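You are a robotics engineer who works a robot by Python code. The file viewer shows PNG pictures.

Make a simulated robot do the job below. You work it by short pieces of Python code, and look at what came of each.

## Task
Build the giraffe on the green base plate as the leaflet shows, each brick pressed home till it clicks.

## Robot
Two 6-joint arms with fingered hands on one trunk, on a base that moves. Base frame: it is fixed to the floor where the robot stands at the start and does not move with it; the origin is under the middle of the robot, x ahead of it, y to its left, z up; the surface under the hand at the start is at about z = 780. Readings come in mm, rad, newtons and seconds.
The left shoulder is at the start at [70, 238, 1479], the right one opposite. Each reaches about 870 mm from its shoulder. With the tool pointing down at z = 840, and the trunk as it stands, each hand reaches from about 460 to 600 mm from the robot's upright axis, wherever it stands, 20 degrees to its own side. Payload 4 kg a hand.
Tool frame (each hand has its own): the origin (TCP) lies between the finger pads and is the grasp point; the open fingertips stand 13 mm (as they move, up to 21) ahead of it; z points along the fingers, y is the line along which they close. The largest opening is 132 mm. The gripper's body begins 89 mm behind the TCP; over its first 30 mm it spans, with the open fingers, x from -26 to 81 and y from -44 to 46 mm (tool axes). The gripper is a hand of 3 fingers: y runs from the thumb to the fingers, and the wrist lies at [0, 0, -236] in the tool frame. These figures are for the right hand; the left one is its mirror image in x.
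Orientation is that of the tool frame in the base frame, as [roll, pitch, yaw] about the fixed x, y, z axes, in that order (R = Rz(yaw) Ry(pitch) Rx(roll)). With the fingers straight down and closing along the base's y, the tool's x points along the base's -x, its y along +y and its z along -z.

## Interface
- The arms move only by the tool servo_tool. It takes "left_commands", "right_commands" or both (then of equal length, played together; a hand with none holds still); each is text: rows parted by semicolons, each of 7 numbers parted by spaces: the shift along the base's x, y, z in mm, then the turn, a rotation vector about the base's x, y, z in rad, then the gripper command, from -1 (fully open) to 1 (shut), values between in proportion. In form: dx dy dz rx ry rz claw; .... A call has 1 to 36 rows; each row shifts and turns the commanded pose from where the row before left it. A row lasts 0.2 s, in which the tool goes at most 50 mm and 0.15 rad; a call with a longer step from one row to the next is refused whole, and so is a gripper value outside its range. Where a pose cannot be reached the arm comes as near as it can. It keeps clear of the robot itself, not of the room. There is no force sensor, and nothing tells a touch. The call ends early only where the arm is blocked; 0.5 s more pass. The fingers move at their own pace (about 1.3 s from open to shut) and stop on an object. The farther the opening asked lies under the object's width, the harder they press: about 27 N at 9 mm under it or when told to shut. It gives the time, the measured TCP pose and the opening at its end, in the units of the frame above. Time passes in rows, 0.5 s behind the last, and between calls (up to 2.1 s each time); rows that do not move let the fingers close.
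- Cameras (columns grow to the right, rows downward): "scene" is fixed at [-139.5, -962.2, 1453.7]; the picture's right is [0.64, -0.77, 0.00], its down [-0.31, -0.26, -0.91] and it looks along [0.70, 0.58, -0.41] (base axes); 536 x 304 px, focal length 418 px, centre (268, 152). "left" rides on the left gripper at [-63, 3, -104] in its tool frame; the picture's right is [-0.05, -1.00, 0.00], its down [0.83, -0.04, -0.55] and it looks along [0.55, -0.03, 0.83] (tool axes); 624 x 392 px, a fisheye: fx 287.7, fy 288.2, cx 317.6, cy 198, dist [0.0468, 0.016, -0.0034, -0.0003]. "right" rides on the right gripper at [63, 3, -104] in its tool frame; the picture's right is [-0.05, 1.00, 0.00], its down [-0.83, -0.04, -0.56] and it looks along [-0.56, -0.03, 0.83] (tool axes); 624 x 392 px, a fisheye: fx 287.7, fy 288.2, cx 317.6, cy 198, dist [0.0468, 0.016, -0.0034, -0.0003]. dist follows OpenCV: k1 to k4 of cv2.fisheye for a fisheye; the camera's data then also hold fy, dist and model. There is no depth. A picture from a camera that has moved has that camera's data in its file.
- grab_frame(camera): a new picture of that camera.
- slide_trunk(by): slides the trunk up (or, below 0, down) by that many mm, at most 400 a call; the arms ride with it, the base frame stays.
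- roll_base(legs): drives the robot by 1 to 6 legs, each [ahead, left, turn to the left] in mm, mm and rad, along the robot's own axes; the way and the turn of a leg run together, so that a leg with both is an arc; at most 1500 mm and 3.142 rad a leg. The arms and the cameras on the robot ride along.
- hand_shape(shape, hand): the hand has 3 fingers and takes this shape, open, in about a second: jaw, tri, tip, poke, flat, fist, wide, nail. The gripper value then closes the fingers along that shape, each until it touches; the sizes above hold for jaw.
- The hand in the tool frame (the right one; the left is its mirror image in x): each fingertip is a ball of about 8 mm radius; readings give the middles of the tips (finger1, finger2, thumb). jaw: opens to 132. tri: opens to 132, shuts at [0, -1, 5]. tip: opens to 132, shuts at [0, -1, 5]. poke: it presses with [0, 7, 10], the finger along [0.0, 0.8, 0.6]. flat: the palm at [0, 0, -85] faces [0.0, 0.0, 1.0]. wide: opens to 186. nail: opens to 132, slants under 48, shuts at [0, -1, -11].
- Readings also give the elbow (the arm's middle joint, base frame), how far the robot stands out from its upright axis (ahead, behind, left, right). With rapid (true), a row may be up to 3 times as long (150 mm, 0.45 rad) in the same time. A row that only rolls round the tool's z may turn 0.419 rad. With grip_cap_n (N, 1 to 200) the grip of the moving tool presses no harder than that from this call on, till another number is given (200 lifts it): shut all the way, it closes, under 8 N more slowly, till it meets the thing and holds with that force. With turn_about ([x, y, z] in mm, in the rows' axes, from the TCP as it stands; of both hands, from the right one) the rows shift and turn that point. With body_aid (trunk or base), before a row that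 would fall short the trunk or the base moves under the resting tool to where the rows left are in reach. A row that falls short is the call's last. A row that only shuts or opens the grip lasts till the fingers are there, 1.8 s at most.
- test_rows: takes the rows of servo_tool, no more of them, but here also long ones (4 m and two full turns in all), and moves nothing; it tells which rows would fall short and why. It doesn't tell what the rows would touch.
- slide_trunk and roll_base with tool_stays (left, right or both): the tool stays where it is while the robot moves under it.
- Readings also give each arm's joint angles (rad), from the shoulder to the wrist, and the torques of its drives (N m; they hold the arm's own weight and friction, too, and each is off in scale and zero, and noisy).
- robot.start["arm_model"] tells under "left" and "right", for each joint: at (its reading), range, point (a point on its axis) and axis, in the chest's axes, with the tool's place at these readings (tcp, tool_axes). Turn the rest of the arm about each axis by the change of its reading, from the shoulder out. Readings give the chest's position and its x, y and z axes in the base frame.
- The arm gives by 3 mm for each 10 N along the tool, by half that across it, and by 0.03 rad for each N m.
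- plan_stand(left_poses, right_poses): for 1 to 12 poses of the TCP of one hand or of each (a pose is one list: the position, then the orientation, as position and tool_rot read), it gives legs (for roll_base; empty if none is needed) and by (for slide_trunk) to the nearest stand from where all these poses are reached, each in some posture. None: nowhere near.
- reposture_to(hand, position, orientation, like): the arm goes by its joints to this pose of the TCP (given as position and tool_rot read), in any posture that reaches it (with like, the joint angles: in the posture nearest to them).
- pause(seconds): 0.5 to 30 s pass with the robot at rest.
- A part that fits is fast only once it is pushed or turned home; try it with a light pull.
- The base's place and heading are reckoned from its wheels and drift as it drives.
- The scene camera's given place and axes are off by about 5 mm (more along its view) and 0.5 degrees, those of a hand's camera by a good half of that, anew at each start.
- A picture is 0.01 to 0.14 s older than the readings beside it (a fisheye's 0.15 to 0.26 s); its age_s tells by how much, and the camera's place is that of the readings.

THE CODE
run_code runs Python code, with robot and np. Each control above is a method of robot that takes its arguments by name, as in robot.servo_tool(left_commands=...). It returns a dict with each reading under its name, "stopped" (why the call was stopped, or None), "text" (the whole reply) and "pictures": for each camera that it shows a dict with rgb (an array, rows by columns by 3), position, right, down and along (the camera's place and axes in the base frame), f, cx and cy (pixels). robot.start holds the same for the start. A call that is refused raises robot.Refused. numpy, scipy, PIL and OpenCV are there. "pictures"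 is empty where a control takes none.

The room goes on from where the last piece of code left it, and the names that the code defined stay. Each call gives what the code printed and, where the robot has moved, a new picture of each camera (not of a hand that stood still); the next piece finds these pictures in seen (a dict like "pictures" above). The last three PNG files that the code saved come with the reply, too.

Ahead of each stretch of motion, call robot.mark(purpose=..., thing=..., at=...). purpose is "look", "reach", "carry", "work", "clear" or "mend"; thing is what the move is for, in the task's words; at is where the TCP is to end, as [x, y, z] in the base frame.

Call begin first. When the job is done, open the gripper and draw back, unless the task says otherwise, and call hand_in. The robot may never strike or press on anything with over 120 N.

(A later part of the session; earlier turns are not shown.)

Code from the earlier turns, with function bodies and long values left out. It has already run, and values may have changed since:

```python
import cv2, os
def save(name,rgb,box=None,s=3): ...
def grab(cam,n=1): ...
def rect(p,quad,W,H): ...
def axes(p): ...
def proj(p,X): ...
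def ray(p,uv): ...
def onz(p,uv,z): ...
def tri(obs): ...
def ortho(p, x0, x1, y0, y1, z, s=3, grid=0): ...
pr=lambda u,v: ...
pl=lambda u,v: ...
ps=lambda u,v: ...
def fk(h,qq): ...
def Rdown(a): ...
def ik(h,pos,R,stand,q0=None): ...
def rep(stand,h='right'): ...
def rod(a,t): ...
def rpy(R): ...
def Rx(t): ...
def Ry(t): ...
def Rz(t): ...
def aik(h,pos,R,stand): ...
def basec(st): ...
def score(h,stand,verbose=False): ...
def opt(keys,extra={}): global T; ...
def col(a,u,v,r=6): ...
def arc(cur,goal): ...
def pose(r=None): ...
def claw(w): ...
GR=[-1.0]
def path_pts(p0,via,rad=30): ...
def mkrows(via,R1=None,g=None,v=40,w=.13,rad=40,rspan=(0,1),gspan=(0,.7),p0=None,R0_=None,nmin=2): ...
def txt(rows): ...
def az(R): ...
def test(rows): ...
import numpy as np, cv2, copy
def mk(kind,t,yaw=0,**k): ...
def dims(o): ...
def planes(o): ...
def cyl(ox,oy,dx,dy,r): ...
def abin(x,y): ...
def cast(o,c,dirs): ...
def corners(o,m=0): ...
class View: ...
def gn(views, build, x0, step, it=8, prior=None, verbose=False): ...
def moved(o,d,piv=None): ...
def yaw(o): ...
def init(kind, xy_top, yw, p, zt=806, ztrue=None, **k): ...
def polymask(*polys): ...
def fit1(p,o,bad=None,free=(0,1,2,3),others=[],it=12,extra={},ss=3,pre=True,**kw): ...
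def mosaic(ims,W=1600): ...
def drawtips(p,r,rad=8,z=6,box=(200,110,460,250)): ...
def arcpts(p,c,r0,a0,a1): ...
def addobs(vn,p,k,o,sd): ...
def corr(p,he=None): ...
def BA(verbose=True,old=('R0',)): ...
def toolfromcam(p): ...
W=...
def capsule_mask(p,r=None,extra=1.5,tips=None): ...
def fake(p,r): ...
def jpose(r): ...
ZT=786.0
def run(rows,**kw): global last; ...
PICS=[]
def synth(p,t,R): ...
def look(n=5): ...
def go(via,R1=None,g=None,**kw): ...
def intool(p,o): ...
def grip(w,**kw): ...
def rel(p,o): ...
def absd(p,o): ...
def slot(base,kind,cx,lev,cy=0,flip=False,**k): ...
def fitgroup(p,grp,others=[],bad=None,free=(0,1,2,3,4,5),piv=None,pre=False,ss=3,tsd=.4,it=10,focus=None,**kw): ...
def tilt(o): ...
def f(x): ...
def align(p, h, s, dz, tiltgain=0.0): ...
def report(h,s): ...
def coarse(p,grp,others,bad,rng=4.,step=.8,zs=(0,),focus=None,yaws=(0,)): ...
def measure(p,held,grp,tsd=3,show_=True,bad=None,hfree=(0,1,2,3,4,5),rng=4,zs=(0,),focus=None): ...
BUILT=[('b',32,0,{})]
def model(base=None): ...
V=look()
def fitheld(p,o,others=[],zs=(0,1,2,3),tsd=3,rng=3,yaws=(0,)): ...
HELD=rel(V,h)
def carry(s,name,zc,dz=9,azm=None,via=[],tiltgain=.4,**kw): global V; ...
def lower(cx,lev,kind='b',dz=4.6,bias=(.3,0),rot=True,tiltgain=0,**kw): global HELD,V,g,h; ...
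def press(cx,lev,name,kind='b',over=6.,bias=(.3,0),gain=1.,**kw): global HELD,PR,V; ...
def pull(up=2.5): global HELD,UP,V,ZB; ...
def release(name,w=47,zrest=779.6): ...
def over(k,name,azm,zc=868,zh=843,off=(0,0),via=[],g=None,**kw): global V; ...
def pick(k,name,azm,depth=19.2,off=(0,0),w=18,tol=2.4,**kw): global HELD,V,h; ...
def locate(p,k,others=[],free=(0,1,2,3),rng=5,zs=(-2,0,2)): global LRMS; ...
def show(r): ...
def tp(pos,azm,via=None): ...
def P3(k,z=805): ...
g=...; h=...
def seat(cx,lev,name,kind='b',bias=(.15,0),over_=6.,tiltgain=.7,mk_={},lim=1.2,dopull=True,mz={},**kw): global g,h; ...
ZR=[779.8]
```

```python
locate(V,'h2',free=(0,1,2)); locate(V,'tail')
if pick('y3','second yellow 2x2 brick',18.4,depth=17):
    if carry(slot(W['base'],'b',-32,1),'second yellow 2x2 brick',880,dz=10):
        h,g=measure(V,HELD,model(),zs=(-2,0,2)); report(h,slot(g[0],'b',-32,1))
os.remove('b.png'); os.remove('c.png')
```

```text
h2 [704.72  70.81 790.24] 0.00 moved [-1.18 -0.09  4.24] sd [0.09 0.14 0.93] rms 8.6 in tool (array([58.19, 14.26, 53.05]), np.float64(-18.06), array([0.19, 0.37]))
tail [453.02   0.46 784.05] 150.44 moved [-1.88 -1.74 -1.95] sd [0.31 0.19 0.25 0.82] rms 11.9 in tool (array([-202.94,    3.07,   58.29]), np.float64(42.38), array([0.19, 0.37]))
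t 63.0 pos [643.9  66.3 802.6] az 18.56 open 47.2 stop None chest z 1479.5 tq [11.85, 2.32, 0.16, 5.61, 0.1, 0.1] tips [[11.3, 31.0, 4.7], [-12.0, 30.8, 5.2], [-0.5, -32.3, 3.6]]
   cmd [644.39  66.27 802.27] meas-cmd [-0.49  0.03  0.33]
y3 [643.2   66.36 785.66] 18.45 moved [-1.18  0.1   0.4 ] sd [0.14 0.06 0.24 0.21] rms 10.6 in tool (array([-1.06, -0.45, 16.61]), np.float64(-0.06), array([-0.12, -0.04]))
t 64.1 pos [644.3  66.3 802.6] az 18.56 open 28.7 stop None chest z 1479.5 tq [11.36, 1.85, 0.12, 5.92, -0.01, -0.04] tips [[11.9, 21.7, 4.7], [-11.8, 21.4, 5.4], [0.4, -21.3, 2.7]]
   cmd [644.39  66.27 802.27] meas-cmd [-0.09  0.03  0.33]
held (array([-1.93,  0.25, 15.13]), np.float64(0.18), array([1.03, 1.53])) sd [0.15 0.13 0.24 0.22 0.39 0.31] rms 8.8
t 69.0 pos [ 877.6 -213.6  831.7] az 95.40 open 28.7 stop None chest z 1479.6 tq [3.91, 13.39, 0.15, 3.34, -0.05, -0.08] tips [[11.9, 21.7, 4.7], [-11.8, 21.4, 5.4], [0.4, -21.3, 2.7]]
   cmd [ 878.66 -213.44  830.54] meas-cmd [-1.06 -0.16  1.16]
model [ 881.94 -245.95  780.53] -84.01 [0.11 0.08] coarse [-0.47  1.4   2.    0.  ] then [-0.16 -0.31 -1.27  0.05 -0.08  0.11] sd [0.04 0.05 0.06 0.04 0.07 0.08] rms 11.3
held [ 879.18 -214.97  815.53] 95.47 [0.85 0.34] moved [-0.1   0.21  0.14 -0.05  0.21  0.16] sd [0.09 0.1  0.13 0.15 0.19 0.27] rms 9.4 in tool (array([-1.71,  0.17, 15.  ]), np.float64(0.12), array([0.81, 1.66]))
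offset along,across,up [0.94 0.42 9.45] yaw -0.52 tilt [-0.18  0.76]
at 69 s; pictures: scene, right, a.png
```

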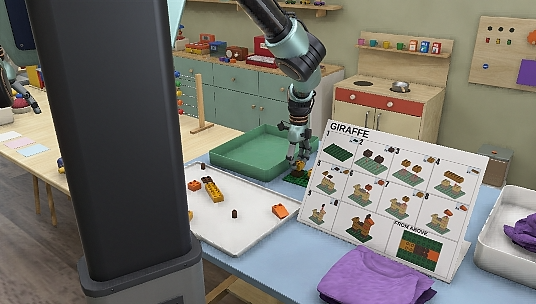

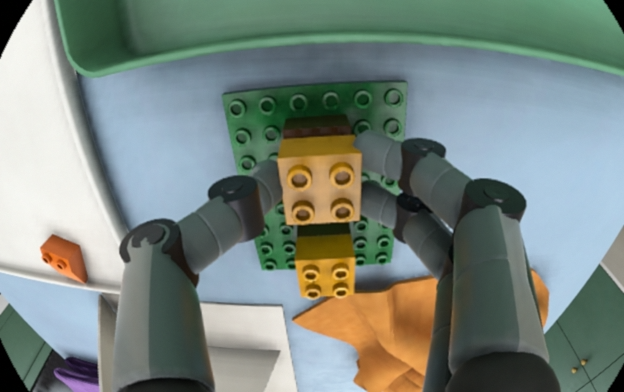

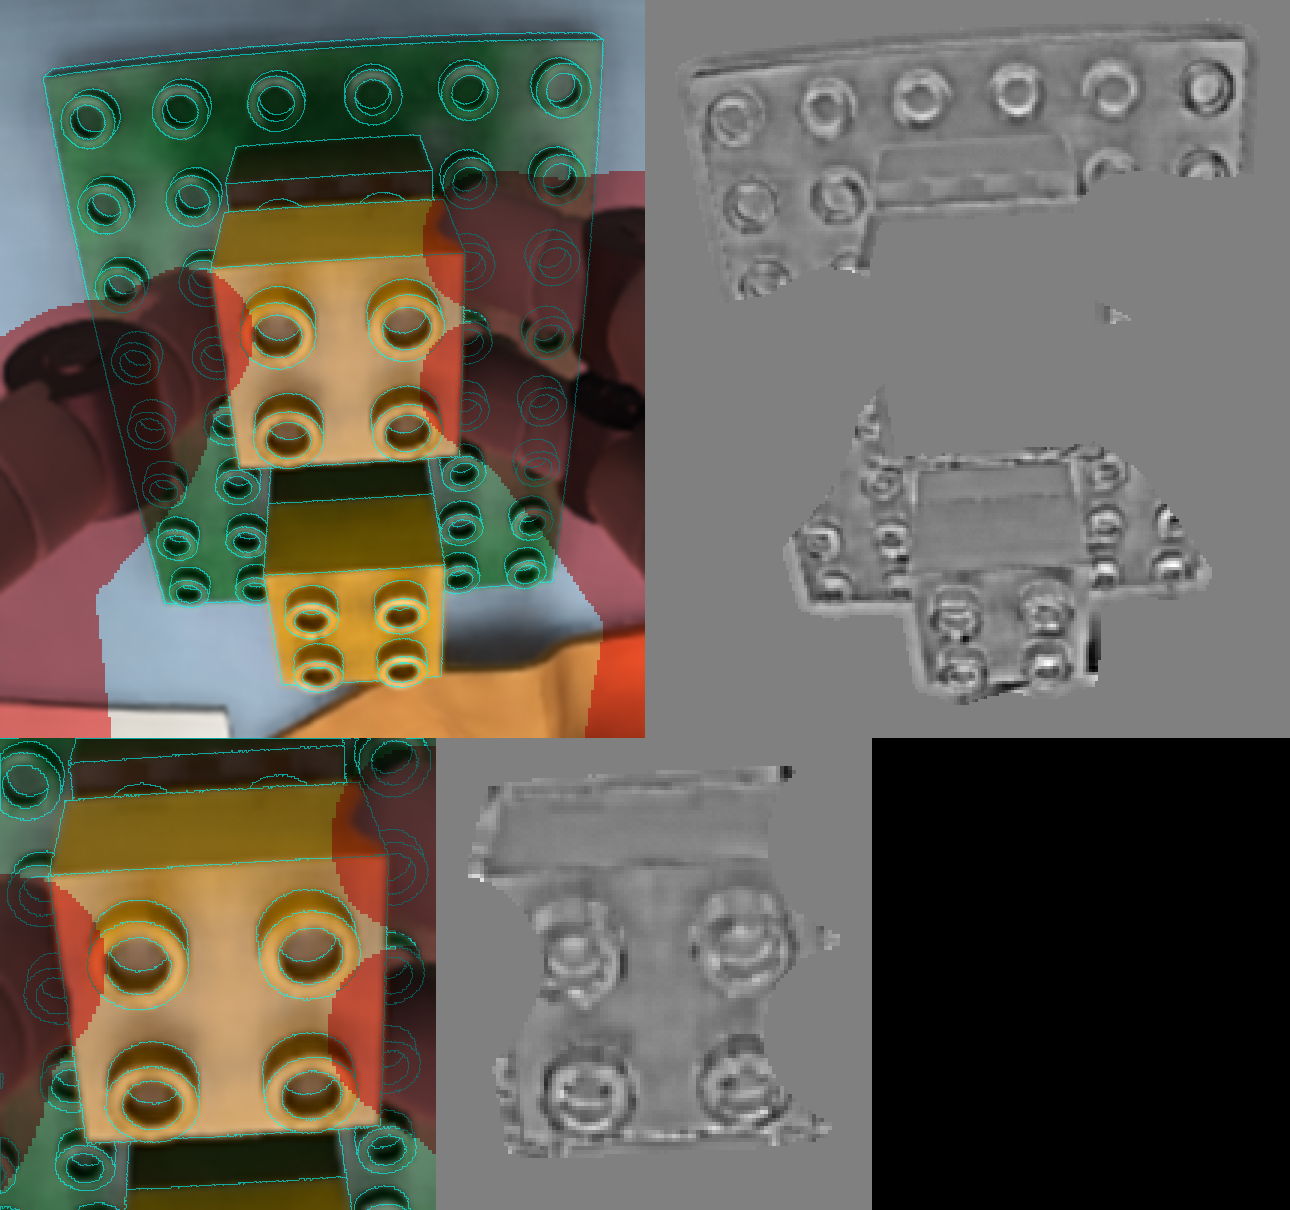

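```python
print(seat(-32,1,'second yellow 2x2 brick',bias=(.2,0)))
```

```text
t 69.7 pos [ 879.2 -211.6  826.2] az 96.03 open 28.7 stop None chest z 1479.6 tq [3.83, 12.97, 0.18, 3.23, -0.06, 0.12] tips [[11.9, 21.7, 4.7], [-11.8, 21.4, 5.4], [0.4, -21.3, 2.7]]
   cmd [ 878.01 -212.81  825.69] meas-cmd [1.19 1.21 0.51]
model [ 881.48 -246.16  778.61] -83.90 [-0.33  0.06] coarse [-0.41 -0.02 -1.5   0.  ] then [-0.04 -0.19 -0.41  0.11  0.02 -0.44] sd [0.04 0.05 0.06 0.04 0.07 0.08] rms 10.9
held [ 878.67 -214.35  810.68] 96.14 [0.37 0.4 ] moved [ 0.01 -0.01 -0.01  0.03  0.01 -0.03] sd [0.09 0.11 0.14 0.16 0.2  0.28] rms 9.2 in tool (array([-1.71,  0.18, 15.01]), np.float64(0.15), array([0.81, 1.63]))
offset along,across,up [0.12 0.76 6.52] yaw 0.04 tilt [-0.26  0.74]
t 71.2 pos [ 878.5 -213.3  821. ] az 95.97 open 28.8 stop None chest z 1479.6 tq [3.33, 6.39, 0.14, 1.74, 0.34, 0.4] tips [[11.7, 21.4, 5.4], [-12.7, 21.4, 4.0], [0.4, -21.3, 2.7]]
   cmd [ 877.3  -212.98  813.18] meas-cmd [ 1.2  -0.32  7.82]
model [ 881.15 -246.32  773.67] -84.00 [-0.08  0.05] coarse [ 0.  0. -5.  0.] then [-0.33 -0.16  0.05 -0.09  0.01  0.25] sd [0.04 0.05 0.06 0.04 0.07 0.08] rms 12.4
held [ 877.87 -215.    798.65] 96.09 [-0.27  0.82] moved [-0.17 -0.46  0.48  0.03 -0.31 -0.32] sd [0.1  0.14 0.16 0.17 0.25 0.29] rms 9.8 in tool (array([-2.15, -0.03, 14.52]), np.float64(0.17), array([1.15, 1.34]))
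offset along,across,up [ 0.53  0.04 -0.59] yaw 0.08 tilt [-0.79 -0.11]
give 6.133858917963607
t 72.3 pos [ 877.7 -213.7  823.4] az 95.97 open 28.6 stop None chest z 1479.2 tq [4.12, 13.14, 0.15, 2.91, 0.09, -0.04] tips [[11.7, 21.4, 5.4], [-12.7, 21.4, 4.0], [0.4, -21.3, 2.7]]
   cmd [ 877.3  -212.98  822.41] meas-cmd [ 0.4  -0.72  0.99]
model [ 881.18 -245.87  781.74] -83.88 [-0.02 -0.4 ] coarse [0.  0.  1.5 0. ] then [-0.31  0.29  0.44  0.02  0.46  0.31] sd [0.04 0.05 0.06 0.04 0.07 0.08] rms 12.3
held [ 877.75 -214.84  806.98] 96.13 [0.06 0.31] moved [-0.06  0.15 -0.9   0.02  0.44  0.13] sd [0.1  0.14 0.18 0.18 0.24 0.29] rms 10.1 in tool (array([-2.  , -0.1 , 15.42]), np.float64(0.2), array([0.7 , 1.42]))
offset along,across,up [ 0.6  -0.07 -0.58] yaw 0.01 tilt [-0.71  0.15]
plate lifted 1.9385457658610221
True
at 72 s; pictures: scene, right, a.png
```

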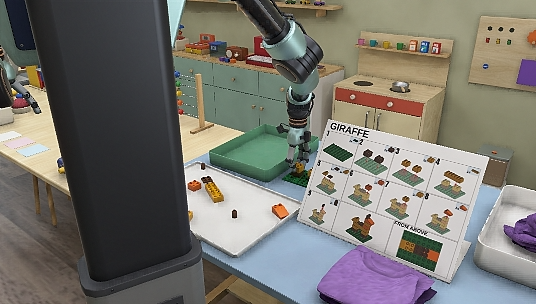

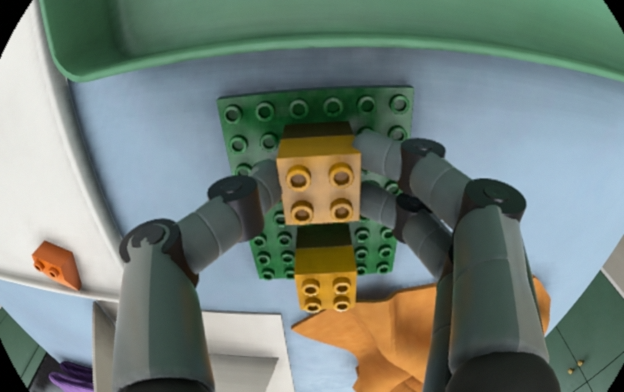

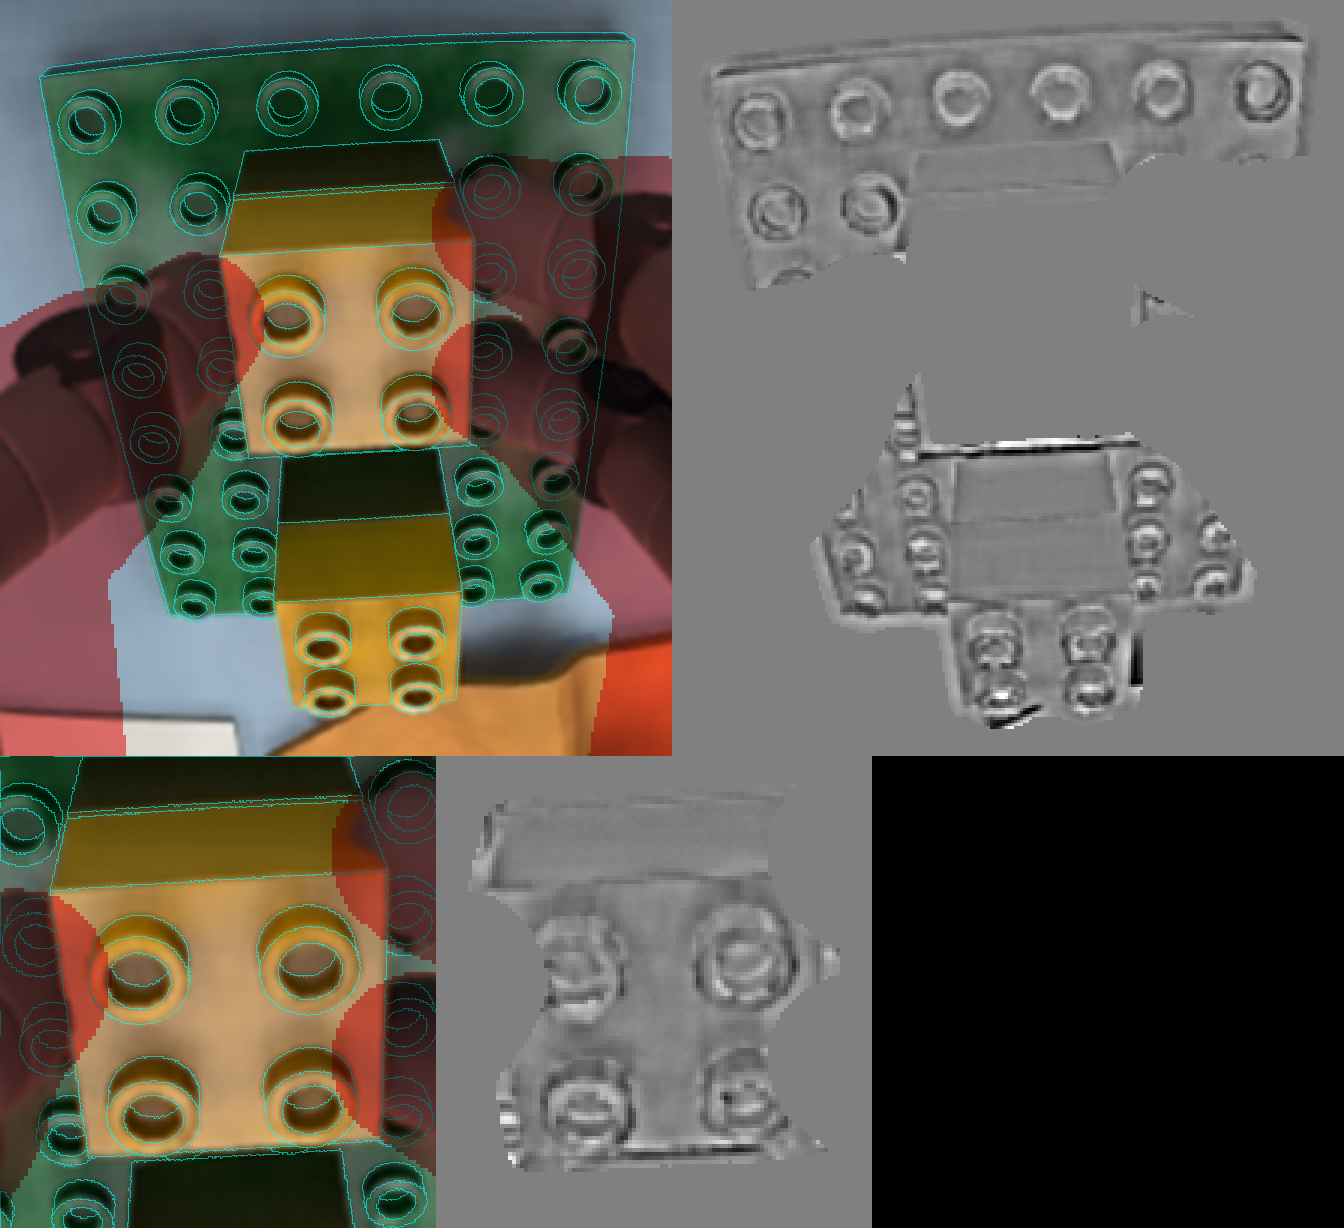

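```python
release('second yellow 2x2 brick',zrest=ZR[0]); BUILT.append(('b',-32,1,{}))
if over('long','long yellow 2x6 brick',65.3,zc=878): locate(V,'long')
```

```text
t 74.1 pos [ 878.5 -213.   820.3] az 95.97 open 47.0 stop None chest z 1479.3 tq [4.66, 12.32, 0.17, 2.77, 0.04, 0.11] tips [[12.3, 31.3, 5.6], [-11.4, 31.4, 4.6], [0.3, -32.3, 4.3]]
   cmd [ 877.3  -212.98  820.17] meas-cmd [ 1.2  -0.02  0.13]
t 77.6 pos [606.9 -92.6 842.8] az 65.78 open 47.1 stop None chest z 1478.1 tq [3.58, 3.16, 0.07, 5.72, 0.06, 0.03] tips [[12.3, 31.3, 5.6], [-11.4, 31.4, 4.6], [0.3, -32.3, 4.3]]
   cmd [606.2  -93.77 843.  ] meas-cmd [ 0.7   1.17 -0.2 ]
long [605.62 -93.4  786.02] -114.81 moved [-0.58  0.37  0.1 ] sd [0.04 0.05 0.13 0.06] rms 10.0 in tool (array([-0.03, -0.66, 56.98]), np.float64(-0.48), array([ 0.13, -0.02]))
at 78 s; pictures: scene, right, c.png
```

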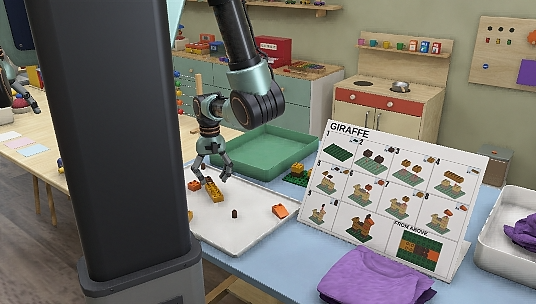

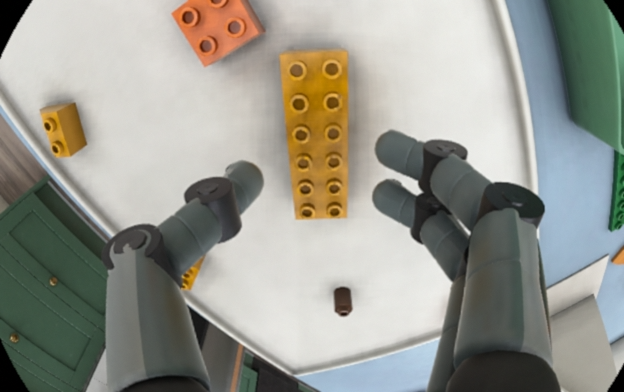

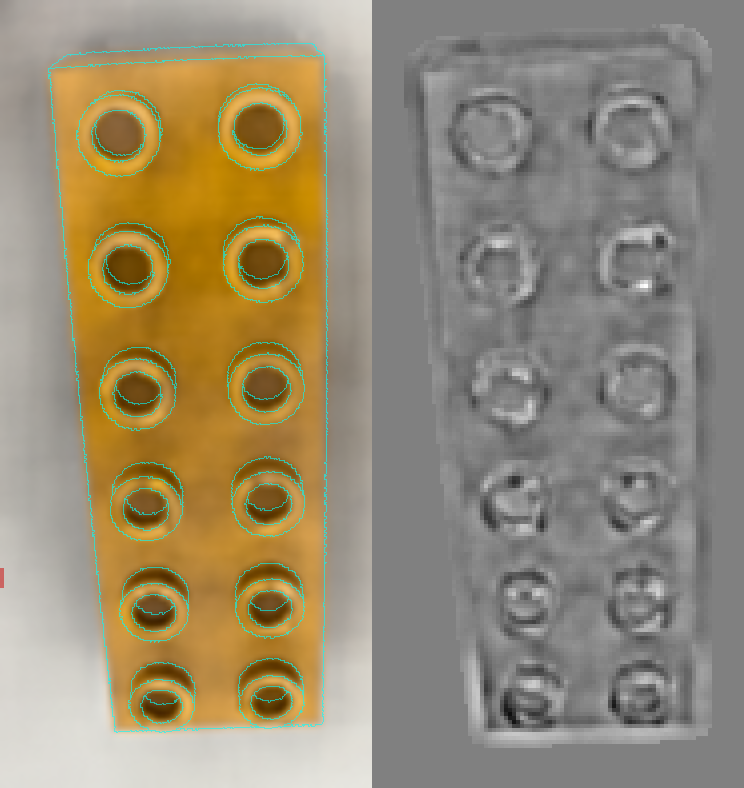

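```python
if pick('long','long yellow 2x6 brick',65.2,depth=17.5):
    if carry(slot(W['base'],'long',0,2),'long yellow 2x6 brick',890,dz=10,tiltgain=.7):
        h,g=measure(V,HELD,model(),zs=(-2,0,2)); report(h,slot(g[0],'long',0,2))
os.remove('b.png'); os.remove('c.png')
```

```text
t 79.0 pos [604.8 -93.1 804.7] az 65.15 open 47.1 stop None chest z 1478.1 tq [3.58, 2.62, 0.2, 5.87, -0.08, 0.03] tips [[12.3, 31.3, 5.6], [-11.4, 31.4, 4.6], [0.3, -32.3, 4.3]]
   cmd [605.62 -93.4  803.52] meas-cmd [-0.82  0.3   1.18]
long [605.72 -93.66 785.19] -114.87 moved [ 0.1  -0.26 -0.83] sd [0.03 0.04 0.08 0.04] rms 10.0 in tool (array([-0.19,  0.2 , 18.33]), np.float64(-0.01), array([-0.01, -0.02]))
t 80.1 pos [604.8 -93.2 804.8] az 65.15 open 29.5 stop None chest z 1478.1 tq [3.74, 2.96, 0.18, 5.82, 0.0, 0.01] tips [[12.6, 22.6, 4.4], [-12.1, 22.2, 4.0], [0.5, -20.6, 3.0]]
   cmd [605.62 -93.4  803.52] meas-cmd [-0.82  0.2   1.28]
held (array([-1.08,  0.09, 17.25]), np.float64(0.35), array([0.45, 0.91])) sd [0.08 0.08 0.1  0.04 0.13 0.18] rms 10.1
t 83.4 pos [ 881.  -244.   852.9] az 95.68 open 29.5 stop None chest z 1478.8 tq [2.5, 13.94, 0.21, 2.55, -0.07, 0.11] tips [[12.5, 20.9, 4.4], [-12.1, 22.2, 4.0], [0.5, -20.6, 3.0]]
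   cmd [ 880.8  -244.93  851.85] meas-cmd [0.2  0.93 1.05]
model [ 881.58 -246.6   780.38] -83.78 [-0.08 -0.13] coarse [ 0.44 -0.42  2.    0.  ] then [-0.04 -0.31 -1.42  0.1   0.13 -0.08] sd [0.06 0.07 0.18 0.07 0.19 0.21] rms 9.4
held [ 881.02 -245.9   834.48] -84.13 [1.07 0.14] moved [-0.07 -0.03 -0.12 -0.1  -0.01  0.54] sd [0.07 0.06 0.07 0.04 0.09 0.17] rms 10.4 in tool (array([-1.1 ,  0.01, 17.36]), np.float64(0.24), array([0.41, 1.45]))
offset along,across,up [-0.87 -0.4   9.3 ] yaw -0.35 tilt [-0.15  1.17]
at 83 s; pictures: scene, right, a.png
```

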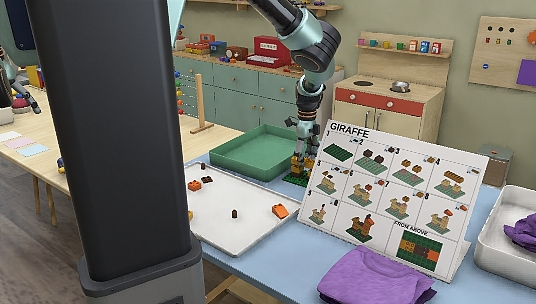

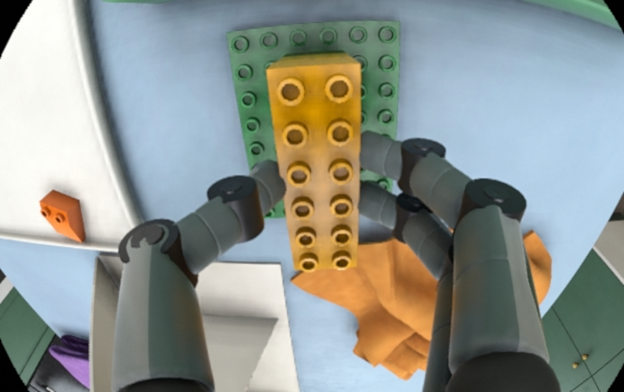

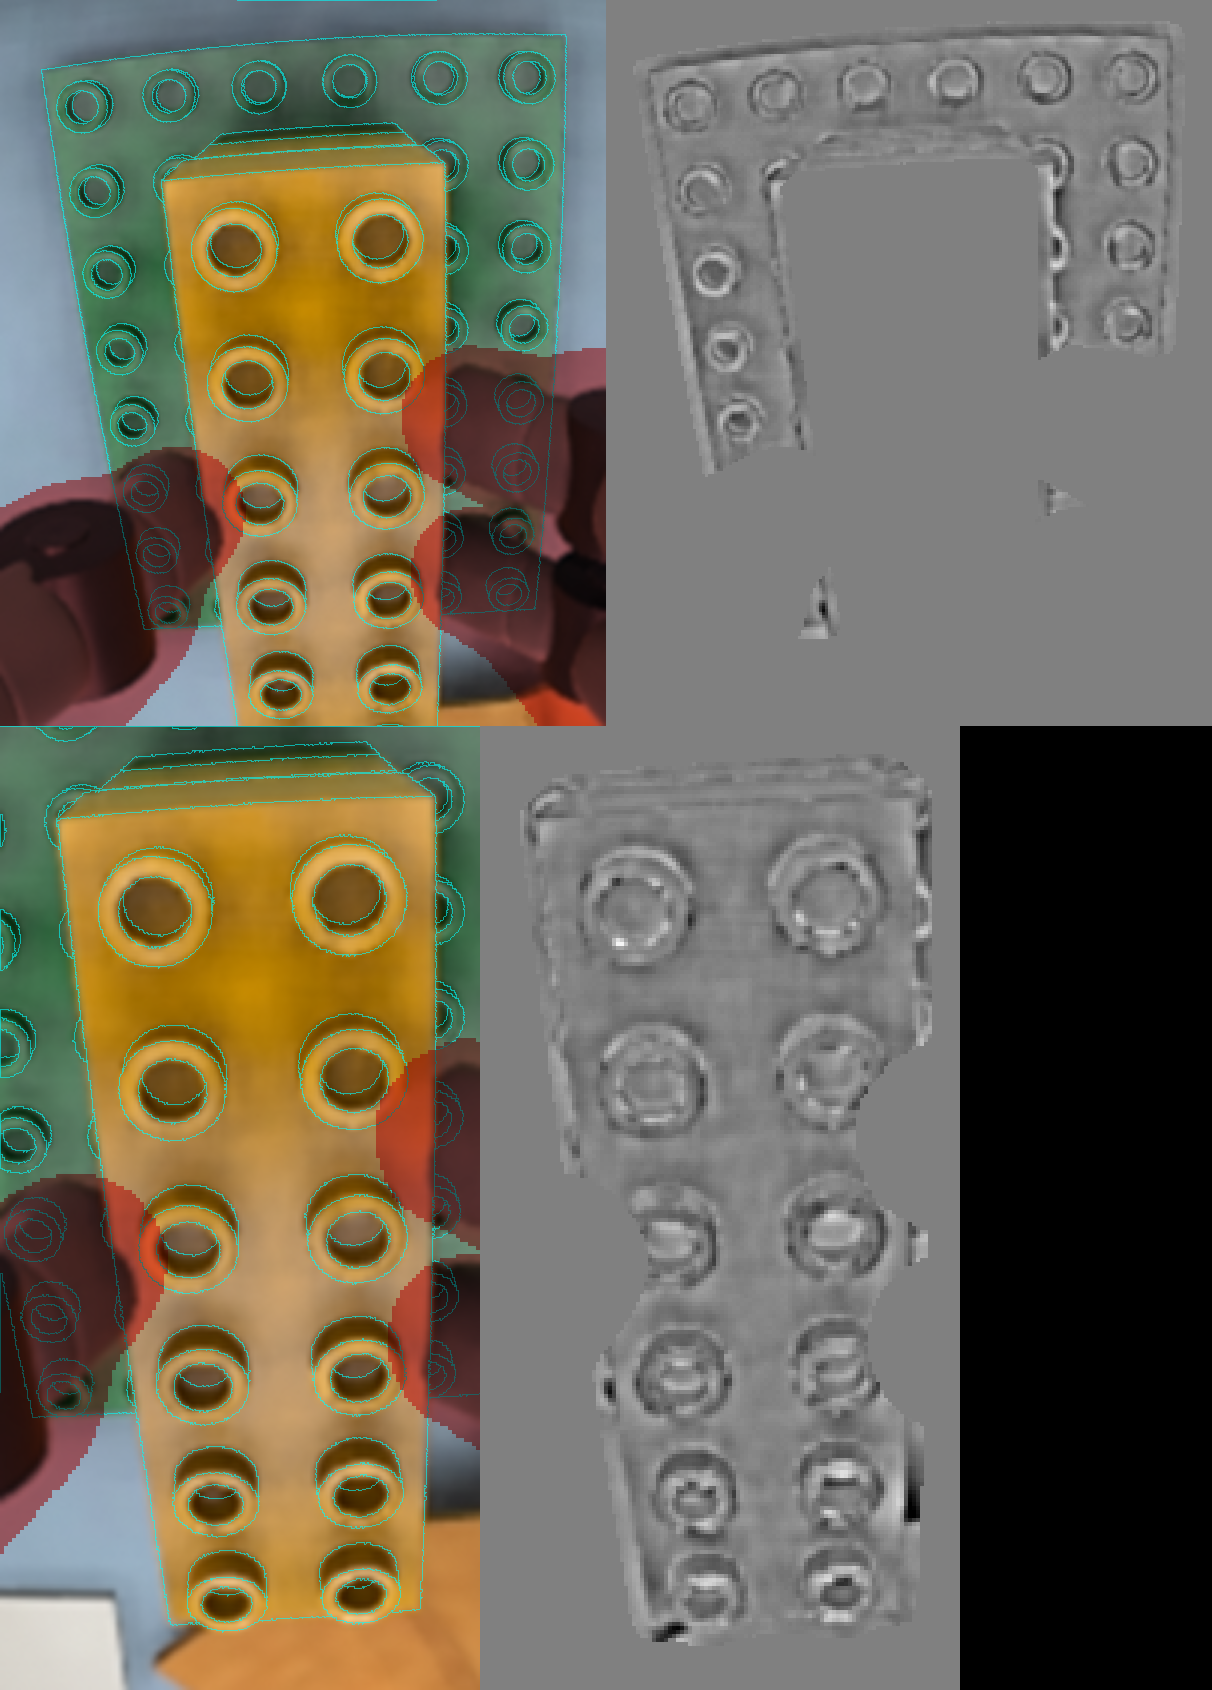

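```python
print(seat(0,2,'long yellow 2x6 brick',kind='long',bias=(.1,0),over_=9,dopull=False))
```

```text
t 84.7 pos [ 880.4 -244.1  847.3] az 96.14 open 29.5 stop None chest z 1478.8 tq [2.48, 13.82, 0.09, 2.47, -0.05, 0.04] tips [[12.5, 20.9, 4.4], [-12.1, 22.2, 4.0], [0.5, -20.6, 3.0]]
   cmd [ 881.06 -245.9   847.15] meas-cmd [-0.66  1.8   0.15]
model [ 880.67 -245.77  780.74] -83.78 [-0.05 -0.05] coarse [-0.86  0.8   1.5   0.  ] then [-0.06  0.04 -1.15 -0.   -0.08  0.03] sd [0.05 0.06 0.16 0.06 0.17 0.18] rms 9.4
held [ 881.58 -246.84  829.78] -83.62 [0.11 0.03] moved [ 0.   -0.01 -0.    0.   -0.01  0.01] sd [0.07 0.06 0.07 0.04 0.08 0.17] rms 10.7 in tool (array([-1.11,  0.01, 17.37]), np.float64(0.24), array([0.42, 1.47]))
offset along,across,up [1.12 0.83 4.24] yaw 0.16 tilt [-0.06  0.18]
t 86.1 pos [ 881.7 -244.1  842.1] az 96.31 open 29.9 stop None chest z 1479.7 tq [-0.15, 3.81, 0.12, 0.75, 0.47, 0.31] tips [[11.9, 21.2, 4.4], [-12.1, 22.2, 4.0], [0.5, -20.6, 3.0]]
   cmd [ 880.12 -244.97  833.91] meas-cmd [1.58 0.87 8.19]
model [ 880.73 -246.04  770.31] -83.66 [-0.13  0.01] coarse [  0.   0. -10.   0.] then [ 0.06 -0.27 -0.42  0.12 -0.07 -0.08] sd [0.05 0.06 0.14 0.06 0.14 0.2 ] rms 9.9
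held [ 880.67 -246.13  817.8 ] -83.69 [-0.03  0.42] moved [-0.11 -0.23  1.25 -0.16 -0.39  0.32] sd [0.07 0.06 0.07 0.03 0.09 0.17] rms 10.9 in tool (array([-1.32, -0.08, 16.11]), np.float64(0.07), array([0.78, 1.83]))
offset along,across,up [0.11 0.04 2.68] yaw -0.03 tilt [-0.39  0.15]
STOP after press
False
at 86 s; pictures: scene, right, a.png
```

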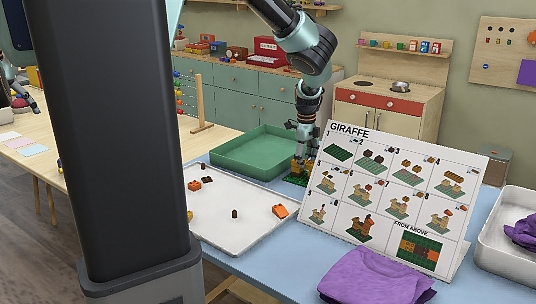

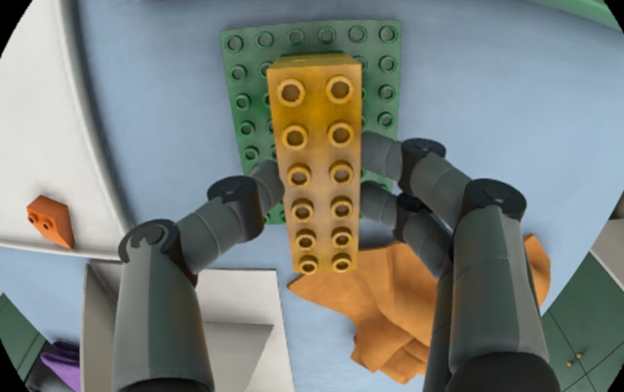

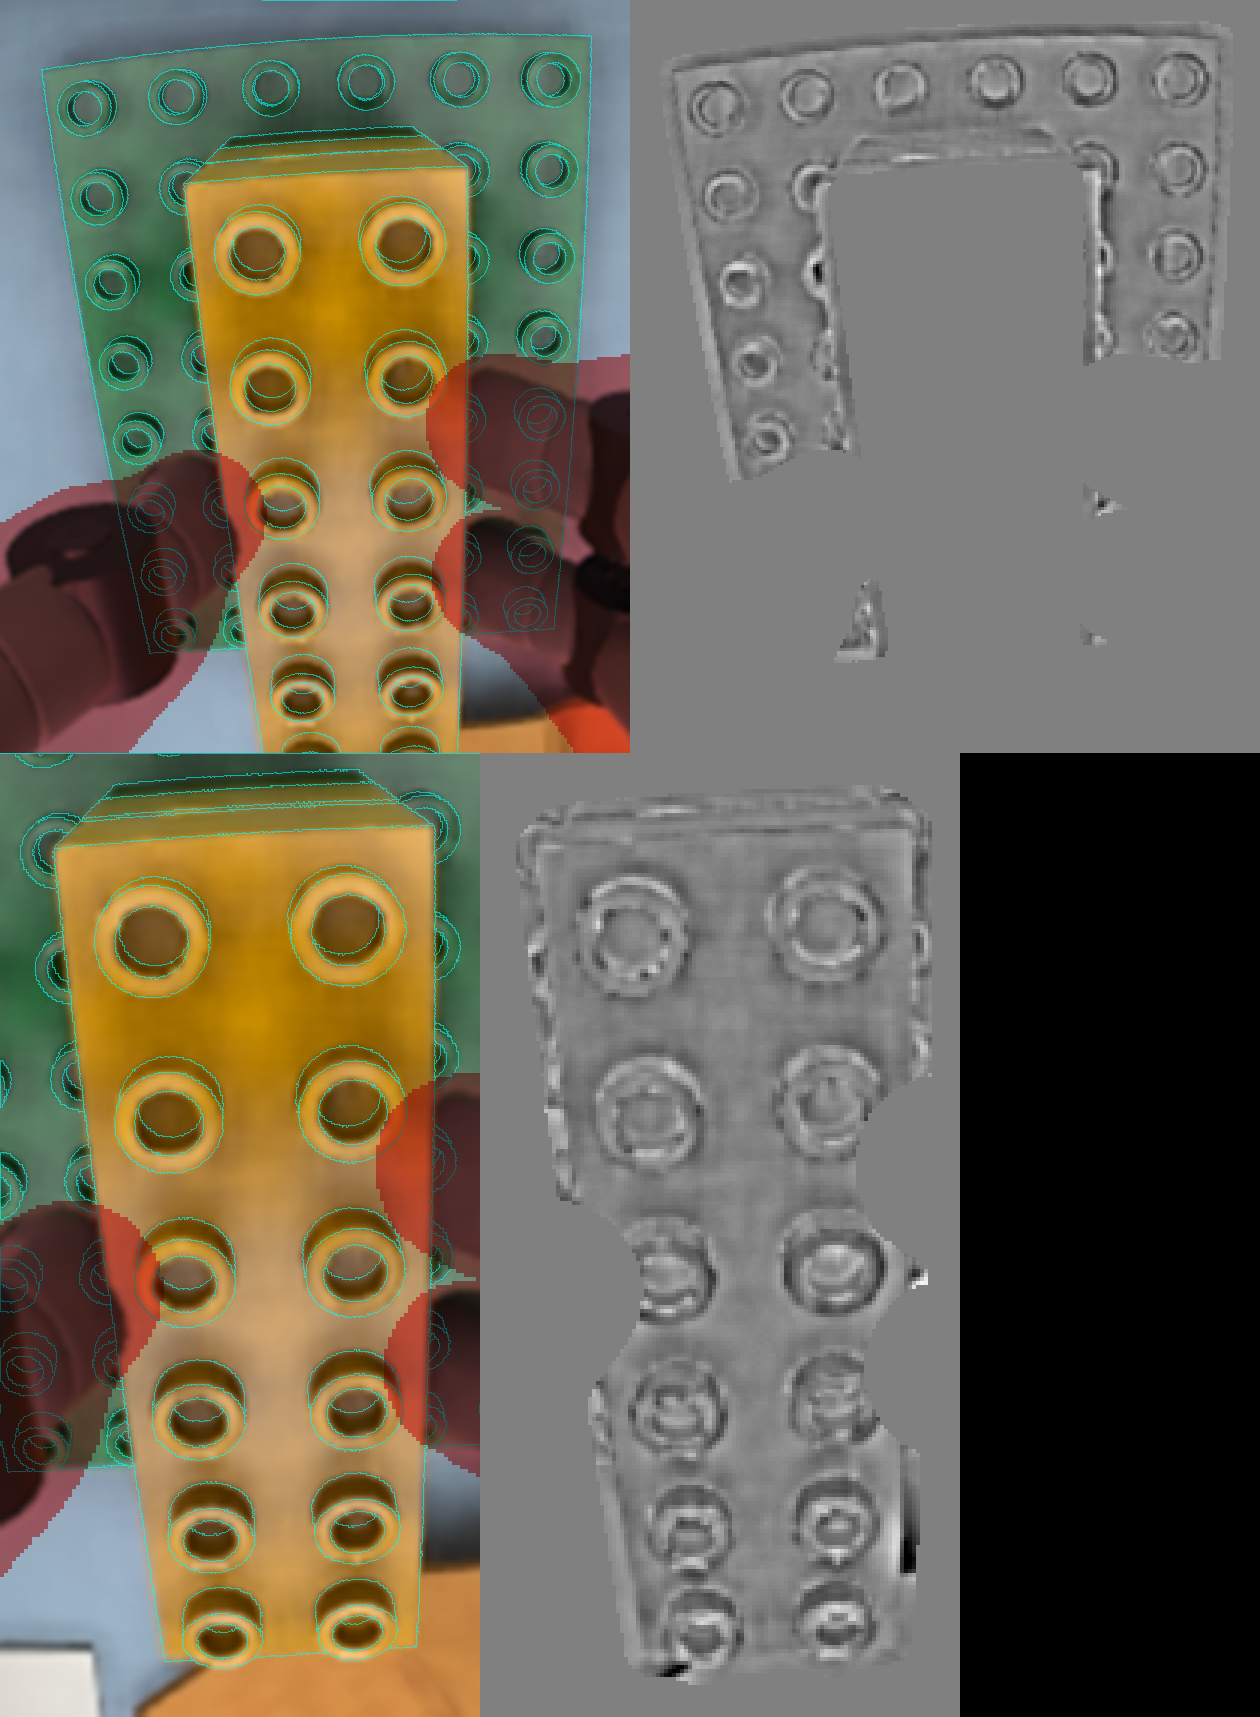

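```python
def more(dz,cx,lev,kind,n=2,mk_={},**mz):
    global HELD,V,h,g
    c=GR[0]; HELD=rel(V,h); b=g[0]; run([[0,0,-dz/n,0,0,0,c]]*n); V=look()
    h,g=measure(V,HELD,model(b),zs=(0,-dz/3,-2*dz/3,-dz),rng=3,**mz); return report(h,slot(g[0],kind,cx,lev,**mk_))
more(5,0,2,'long',3)
```

```text
t 87.0 pos [ 880.6 -245.   840.5] az 96.26 open 30.4 stop None chest z 1479.1 tq [0.2, 3.86, 0.16, 0.48, 0.25, 0.46] tips [[11.3, 21.9, 4.0], [-12.1, 22.2, 4.0], [-0.4, -19.9, 2.2]]
   cmd [ 880.12 -244.97  828.91] meas-cmd [ 0.48 -0.03 11.59]
model [ 880.82 -246.03  768.8 ] -83.60 [-0.09 -0.04] coarse [ 0.    0.   -1.67  0.  ] then [0.09 0.01 0.16 0.06 0.05 0.04] sd [0.05 0.05 0.13 0.06 0.15 0.19] rms 9.9
held [ 880.84 -246.15  813.35] -83.65 [0.01 0.46] moved [ 0.16 -0.01  0.55 -0.01 -0.    0.06] sd [0.07 0.06 0.07 0.04 0.09 0.17] rms 10.6 in tool (array([-1.34,  0.09, 15.56]), np.float64(0.07), array([0.77, 1.89]))
offset along,across,up [ 0.09  0.08 -0.26] yaw -0.05 tilt [-0.48  0.15]
at 87 s; pictures: scene, right, a.png
```

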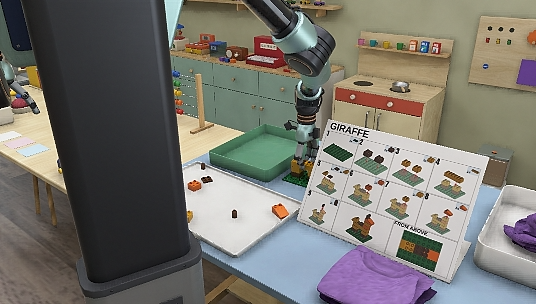

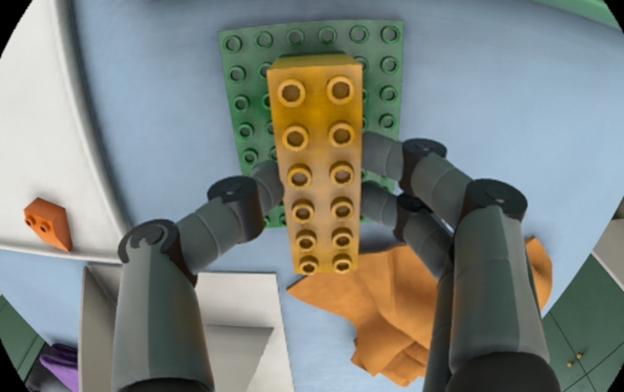

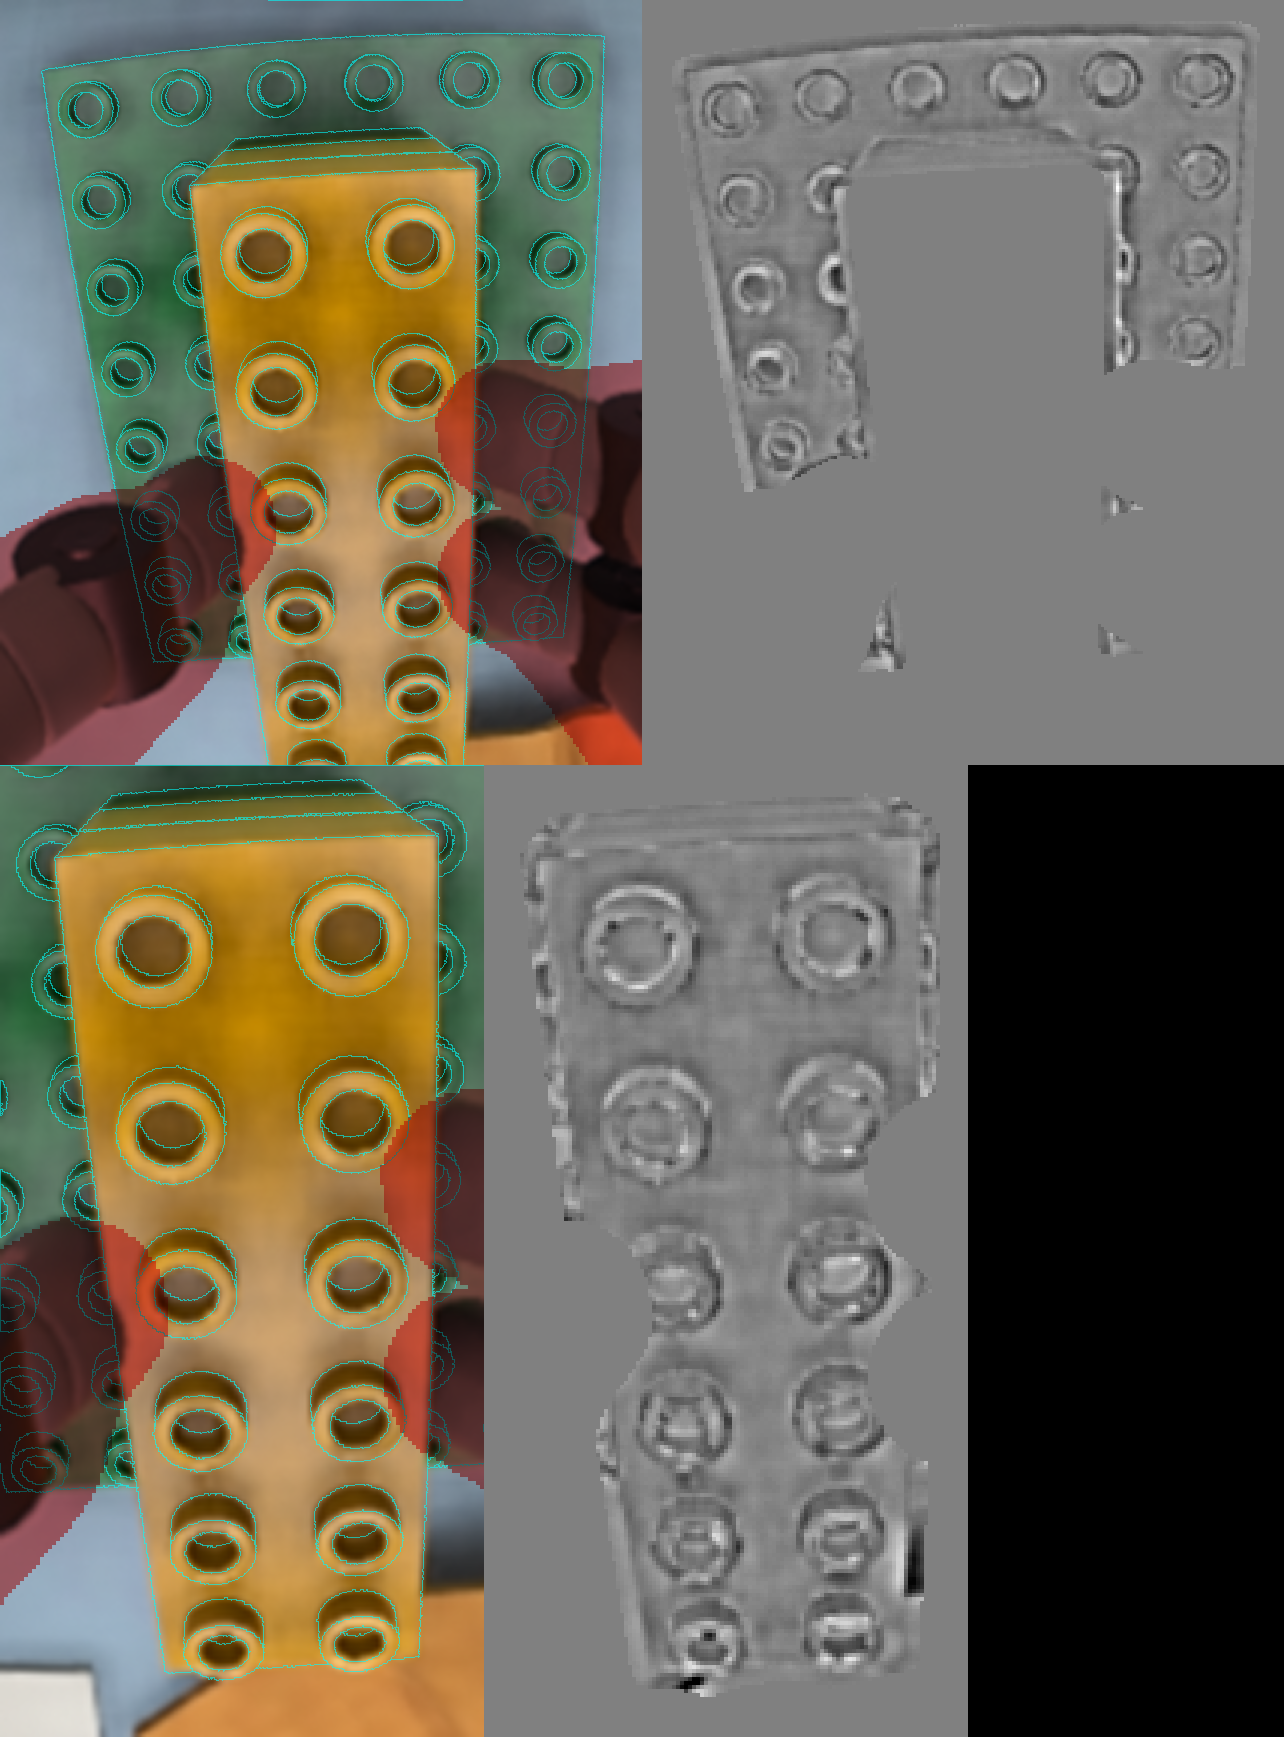

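```python
W['base']=dict(g[0],t=np.r_[g[0]['t'][:2],ZR[0]]); pull(3)
h,g=measure(V,HELD,model(),zs=(0,1.5,3),rng=3,show_=False); report(h,slot(g[0],'long',0,2)); print('lifted',g[0]['t'][2]-ZR[0])
# size of the flat piece, from the pictures already taken
for p in PICS:
    uv=proj(p,W['sad']['t'])
    if 30<uv[0]<600 and 25<uv[1]<360: print(p['r']['time'],uv,capsule_mask(p,p['r'])[int(uv[1]),int(uv[0])])
```

```text
give 10.99653611653207
t 87.8 pos [ 879.7 -244.   842.3] az 96.14 open 30.2 stop None chest z 1478.8 tq [2.55, 13.87, 0.15, 2.62, 0.09, 0.1] tips [[11.3, 21.9, 4.0], [-12.1, 22.2, 4.0], [-0.1, -21.4, 2.8]]
   cmd [ 880.12 -244.97  843.5 ] meas-cmd [-0.42  0.97 -1.2 ]
model [ 880.36 -245.4   781.99] -83.65 [ 0.16 -0.39] coarse [-0.41  0.39  3.    0.  ] then [-0.05  0.25 -0.81 -0.05  0.35  0.25] sd [0.05 0.06 0.14 0.06 0.16 0.18] rms 9.8
held [ 880.71 -245.95  826.4 ] -83.71 [ 0.51 -0.07] moved [ 0.    0.2  -1.54  0.09  0.51  0.  ] sd [0.07 0.06 0.07 0.04 0.09 0.17] rms 10.7 in tool (array([-1.15,  0.08, 17.1 ]), np.float64(0.17), array([0.27, 1.84]))
offset along,across,up [ 0.27  0.2  -0.39] yaw -0.07 tilt [-0.28  0.39]
lifted 2.1909527282823547
44.4 [592.1  243.15] False
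61.5 [433.4  149.02] True
63.0 [460.09 183.04] True
64.1 [460.1  183.03] True
at 88 s; pictures: scene, left
```

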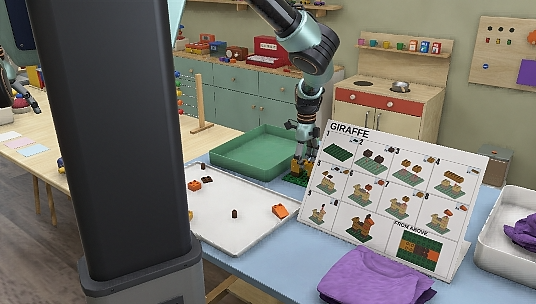

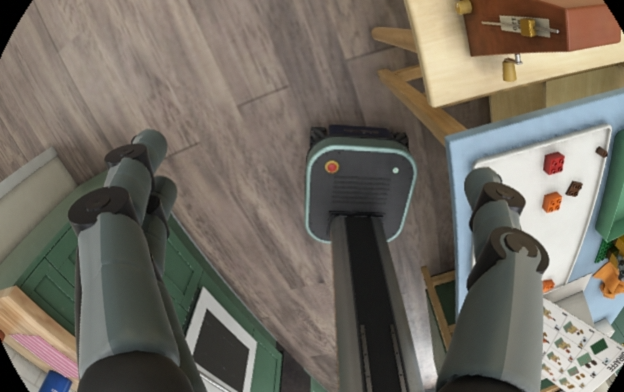

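```python
release('long yellow 2x6 brick',w=46,zrest=ZR[0]); BUILT.append(('long',0,2,{}))
if over('sad','flat brown 2x2 plate',156.4,zc=890,zh=830):
    locate(V,'sad')
    o,v,sd=fit1(V,W['sad'],capsule_mask(V),extra={'h':6.4},pre=False); print(o['t'],o['h'],sd)
```

```text
t 89.6 pos [ 878.6 -244.2  842.3] az 96.14 open 45.5 stop None chest z 1479.0 tq [3.2, 13.62, 0.14, 2.02, 0.01, 0.0] tips [[12.0, 31.0, 5.4], [-12.2, 29.9, 5.0], [0.0, -30.5, 4.3]]
   cmd [ 880.12 -244.97  841.01] meas-cmd [-1.52  0.77  1.29]
t 93.6 pos [654.7  -5.2 830.4] az 156.25 open 45.7 stop None chest z 1479.0 tq [7.39, 3.99, 0.17, 6.2, 0.11, 0.07] tips [[12.0, 31.0, 5.4], [-11.5, 31.0, 4.9], [0.0, -30.5, 4.3]]
   cmd [654.7  -5.3 830. ] meas-cmd [0.  0.1 0.4]
sad [654.45  -6.3  785.72] -23.98 moved [-0.25 -1.   -0.28] sd [0.11 0.07 0.29 0.21] rms 8.6 in tool (array([-0.07, -1.12, 44.28]), np.float64(-0.18), array([-0.14,  0.13]))
[654.15  -6.14 787.17] 5.5654377991803825 [0.12 0.08 0.47 0.2  0.26]
at 94 s; pictures: scene, right, c.png
```

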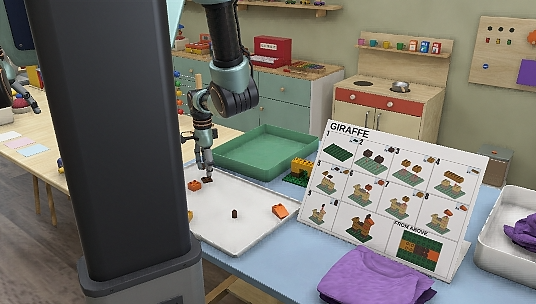

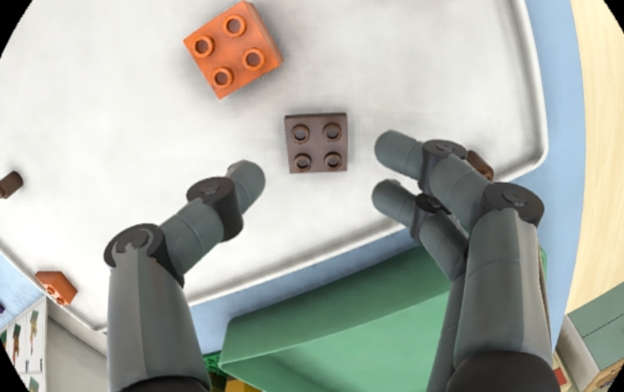

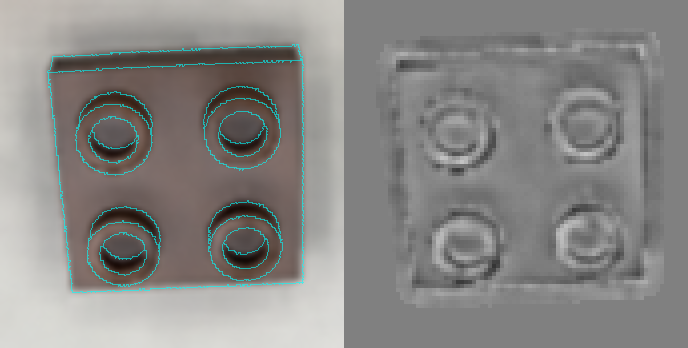

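```python
o=W['sad']; tgt=o['t']+[0,0,11.8]
robot.mark(purpose='reach',thing='flat brown 2x2 plate',at=tgt.tolist())
run(go([tgt],Rdown(156.0),v=8,rspan=(0,.6)))
V=look(); o=locate(V,'sad',rng=3)
```

```text
t 95.3 pos [654.1  -6.3 801.7] az 156.25 open 46.5 stop None chest z 1479.0 tq [6.42, 2.33, 0.18, 4.39, 0.03, 0.17] tips [[12.1, 29.5, 5.5], [-12.5, 30.2, 4.9], [0.4, -31.8, 4.2]]
   cmd [654.45  -6.3  797.52] meas-cmd [-0.35  0.    4.18]
sad [653.53  -6.04 783.36] -23.84 moved [-0.92  0.26 -2.37] sd [0.09 0.06 0.2  0.16] rms 11.9 in tool (array([ 0.98, -0.15, 14.16]), np.float64(-0.09), array([-0.14,  0.04]))
at 95 s; pictures: scene, right, c.png
```

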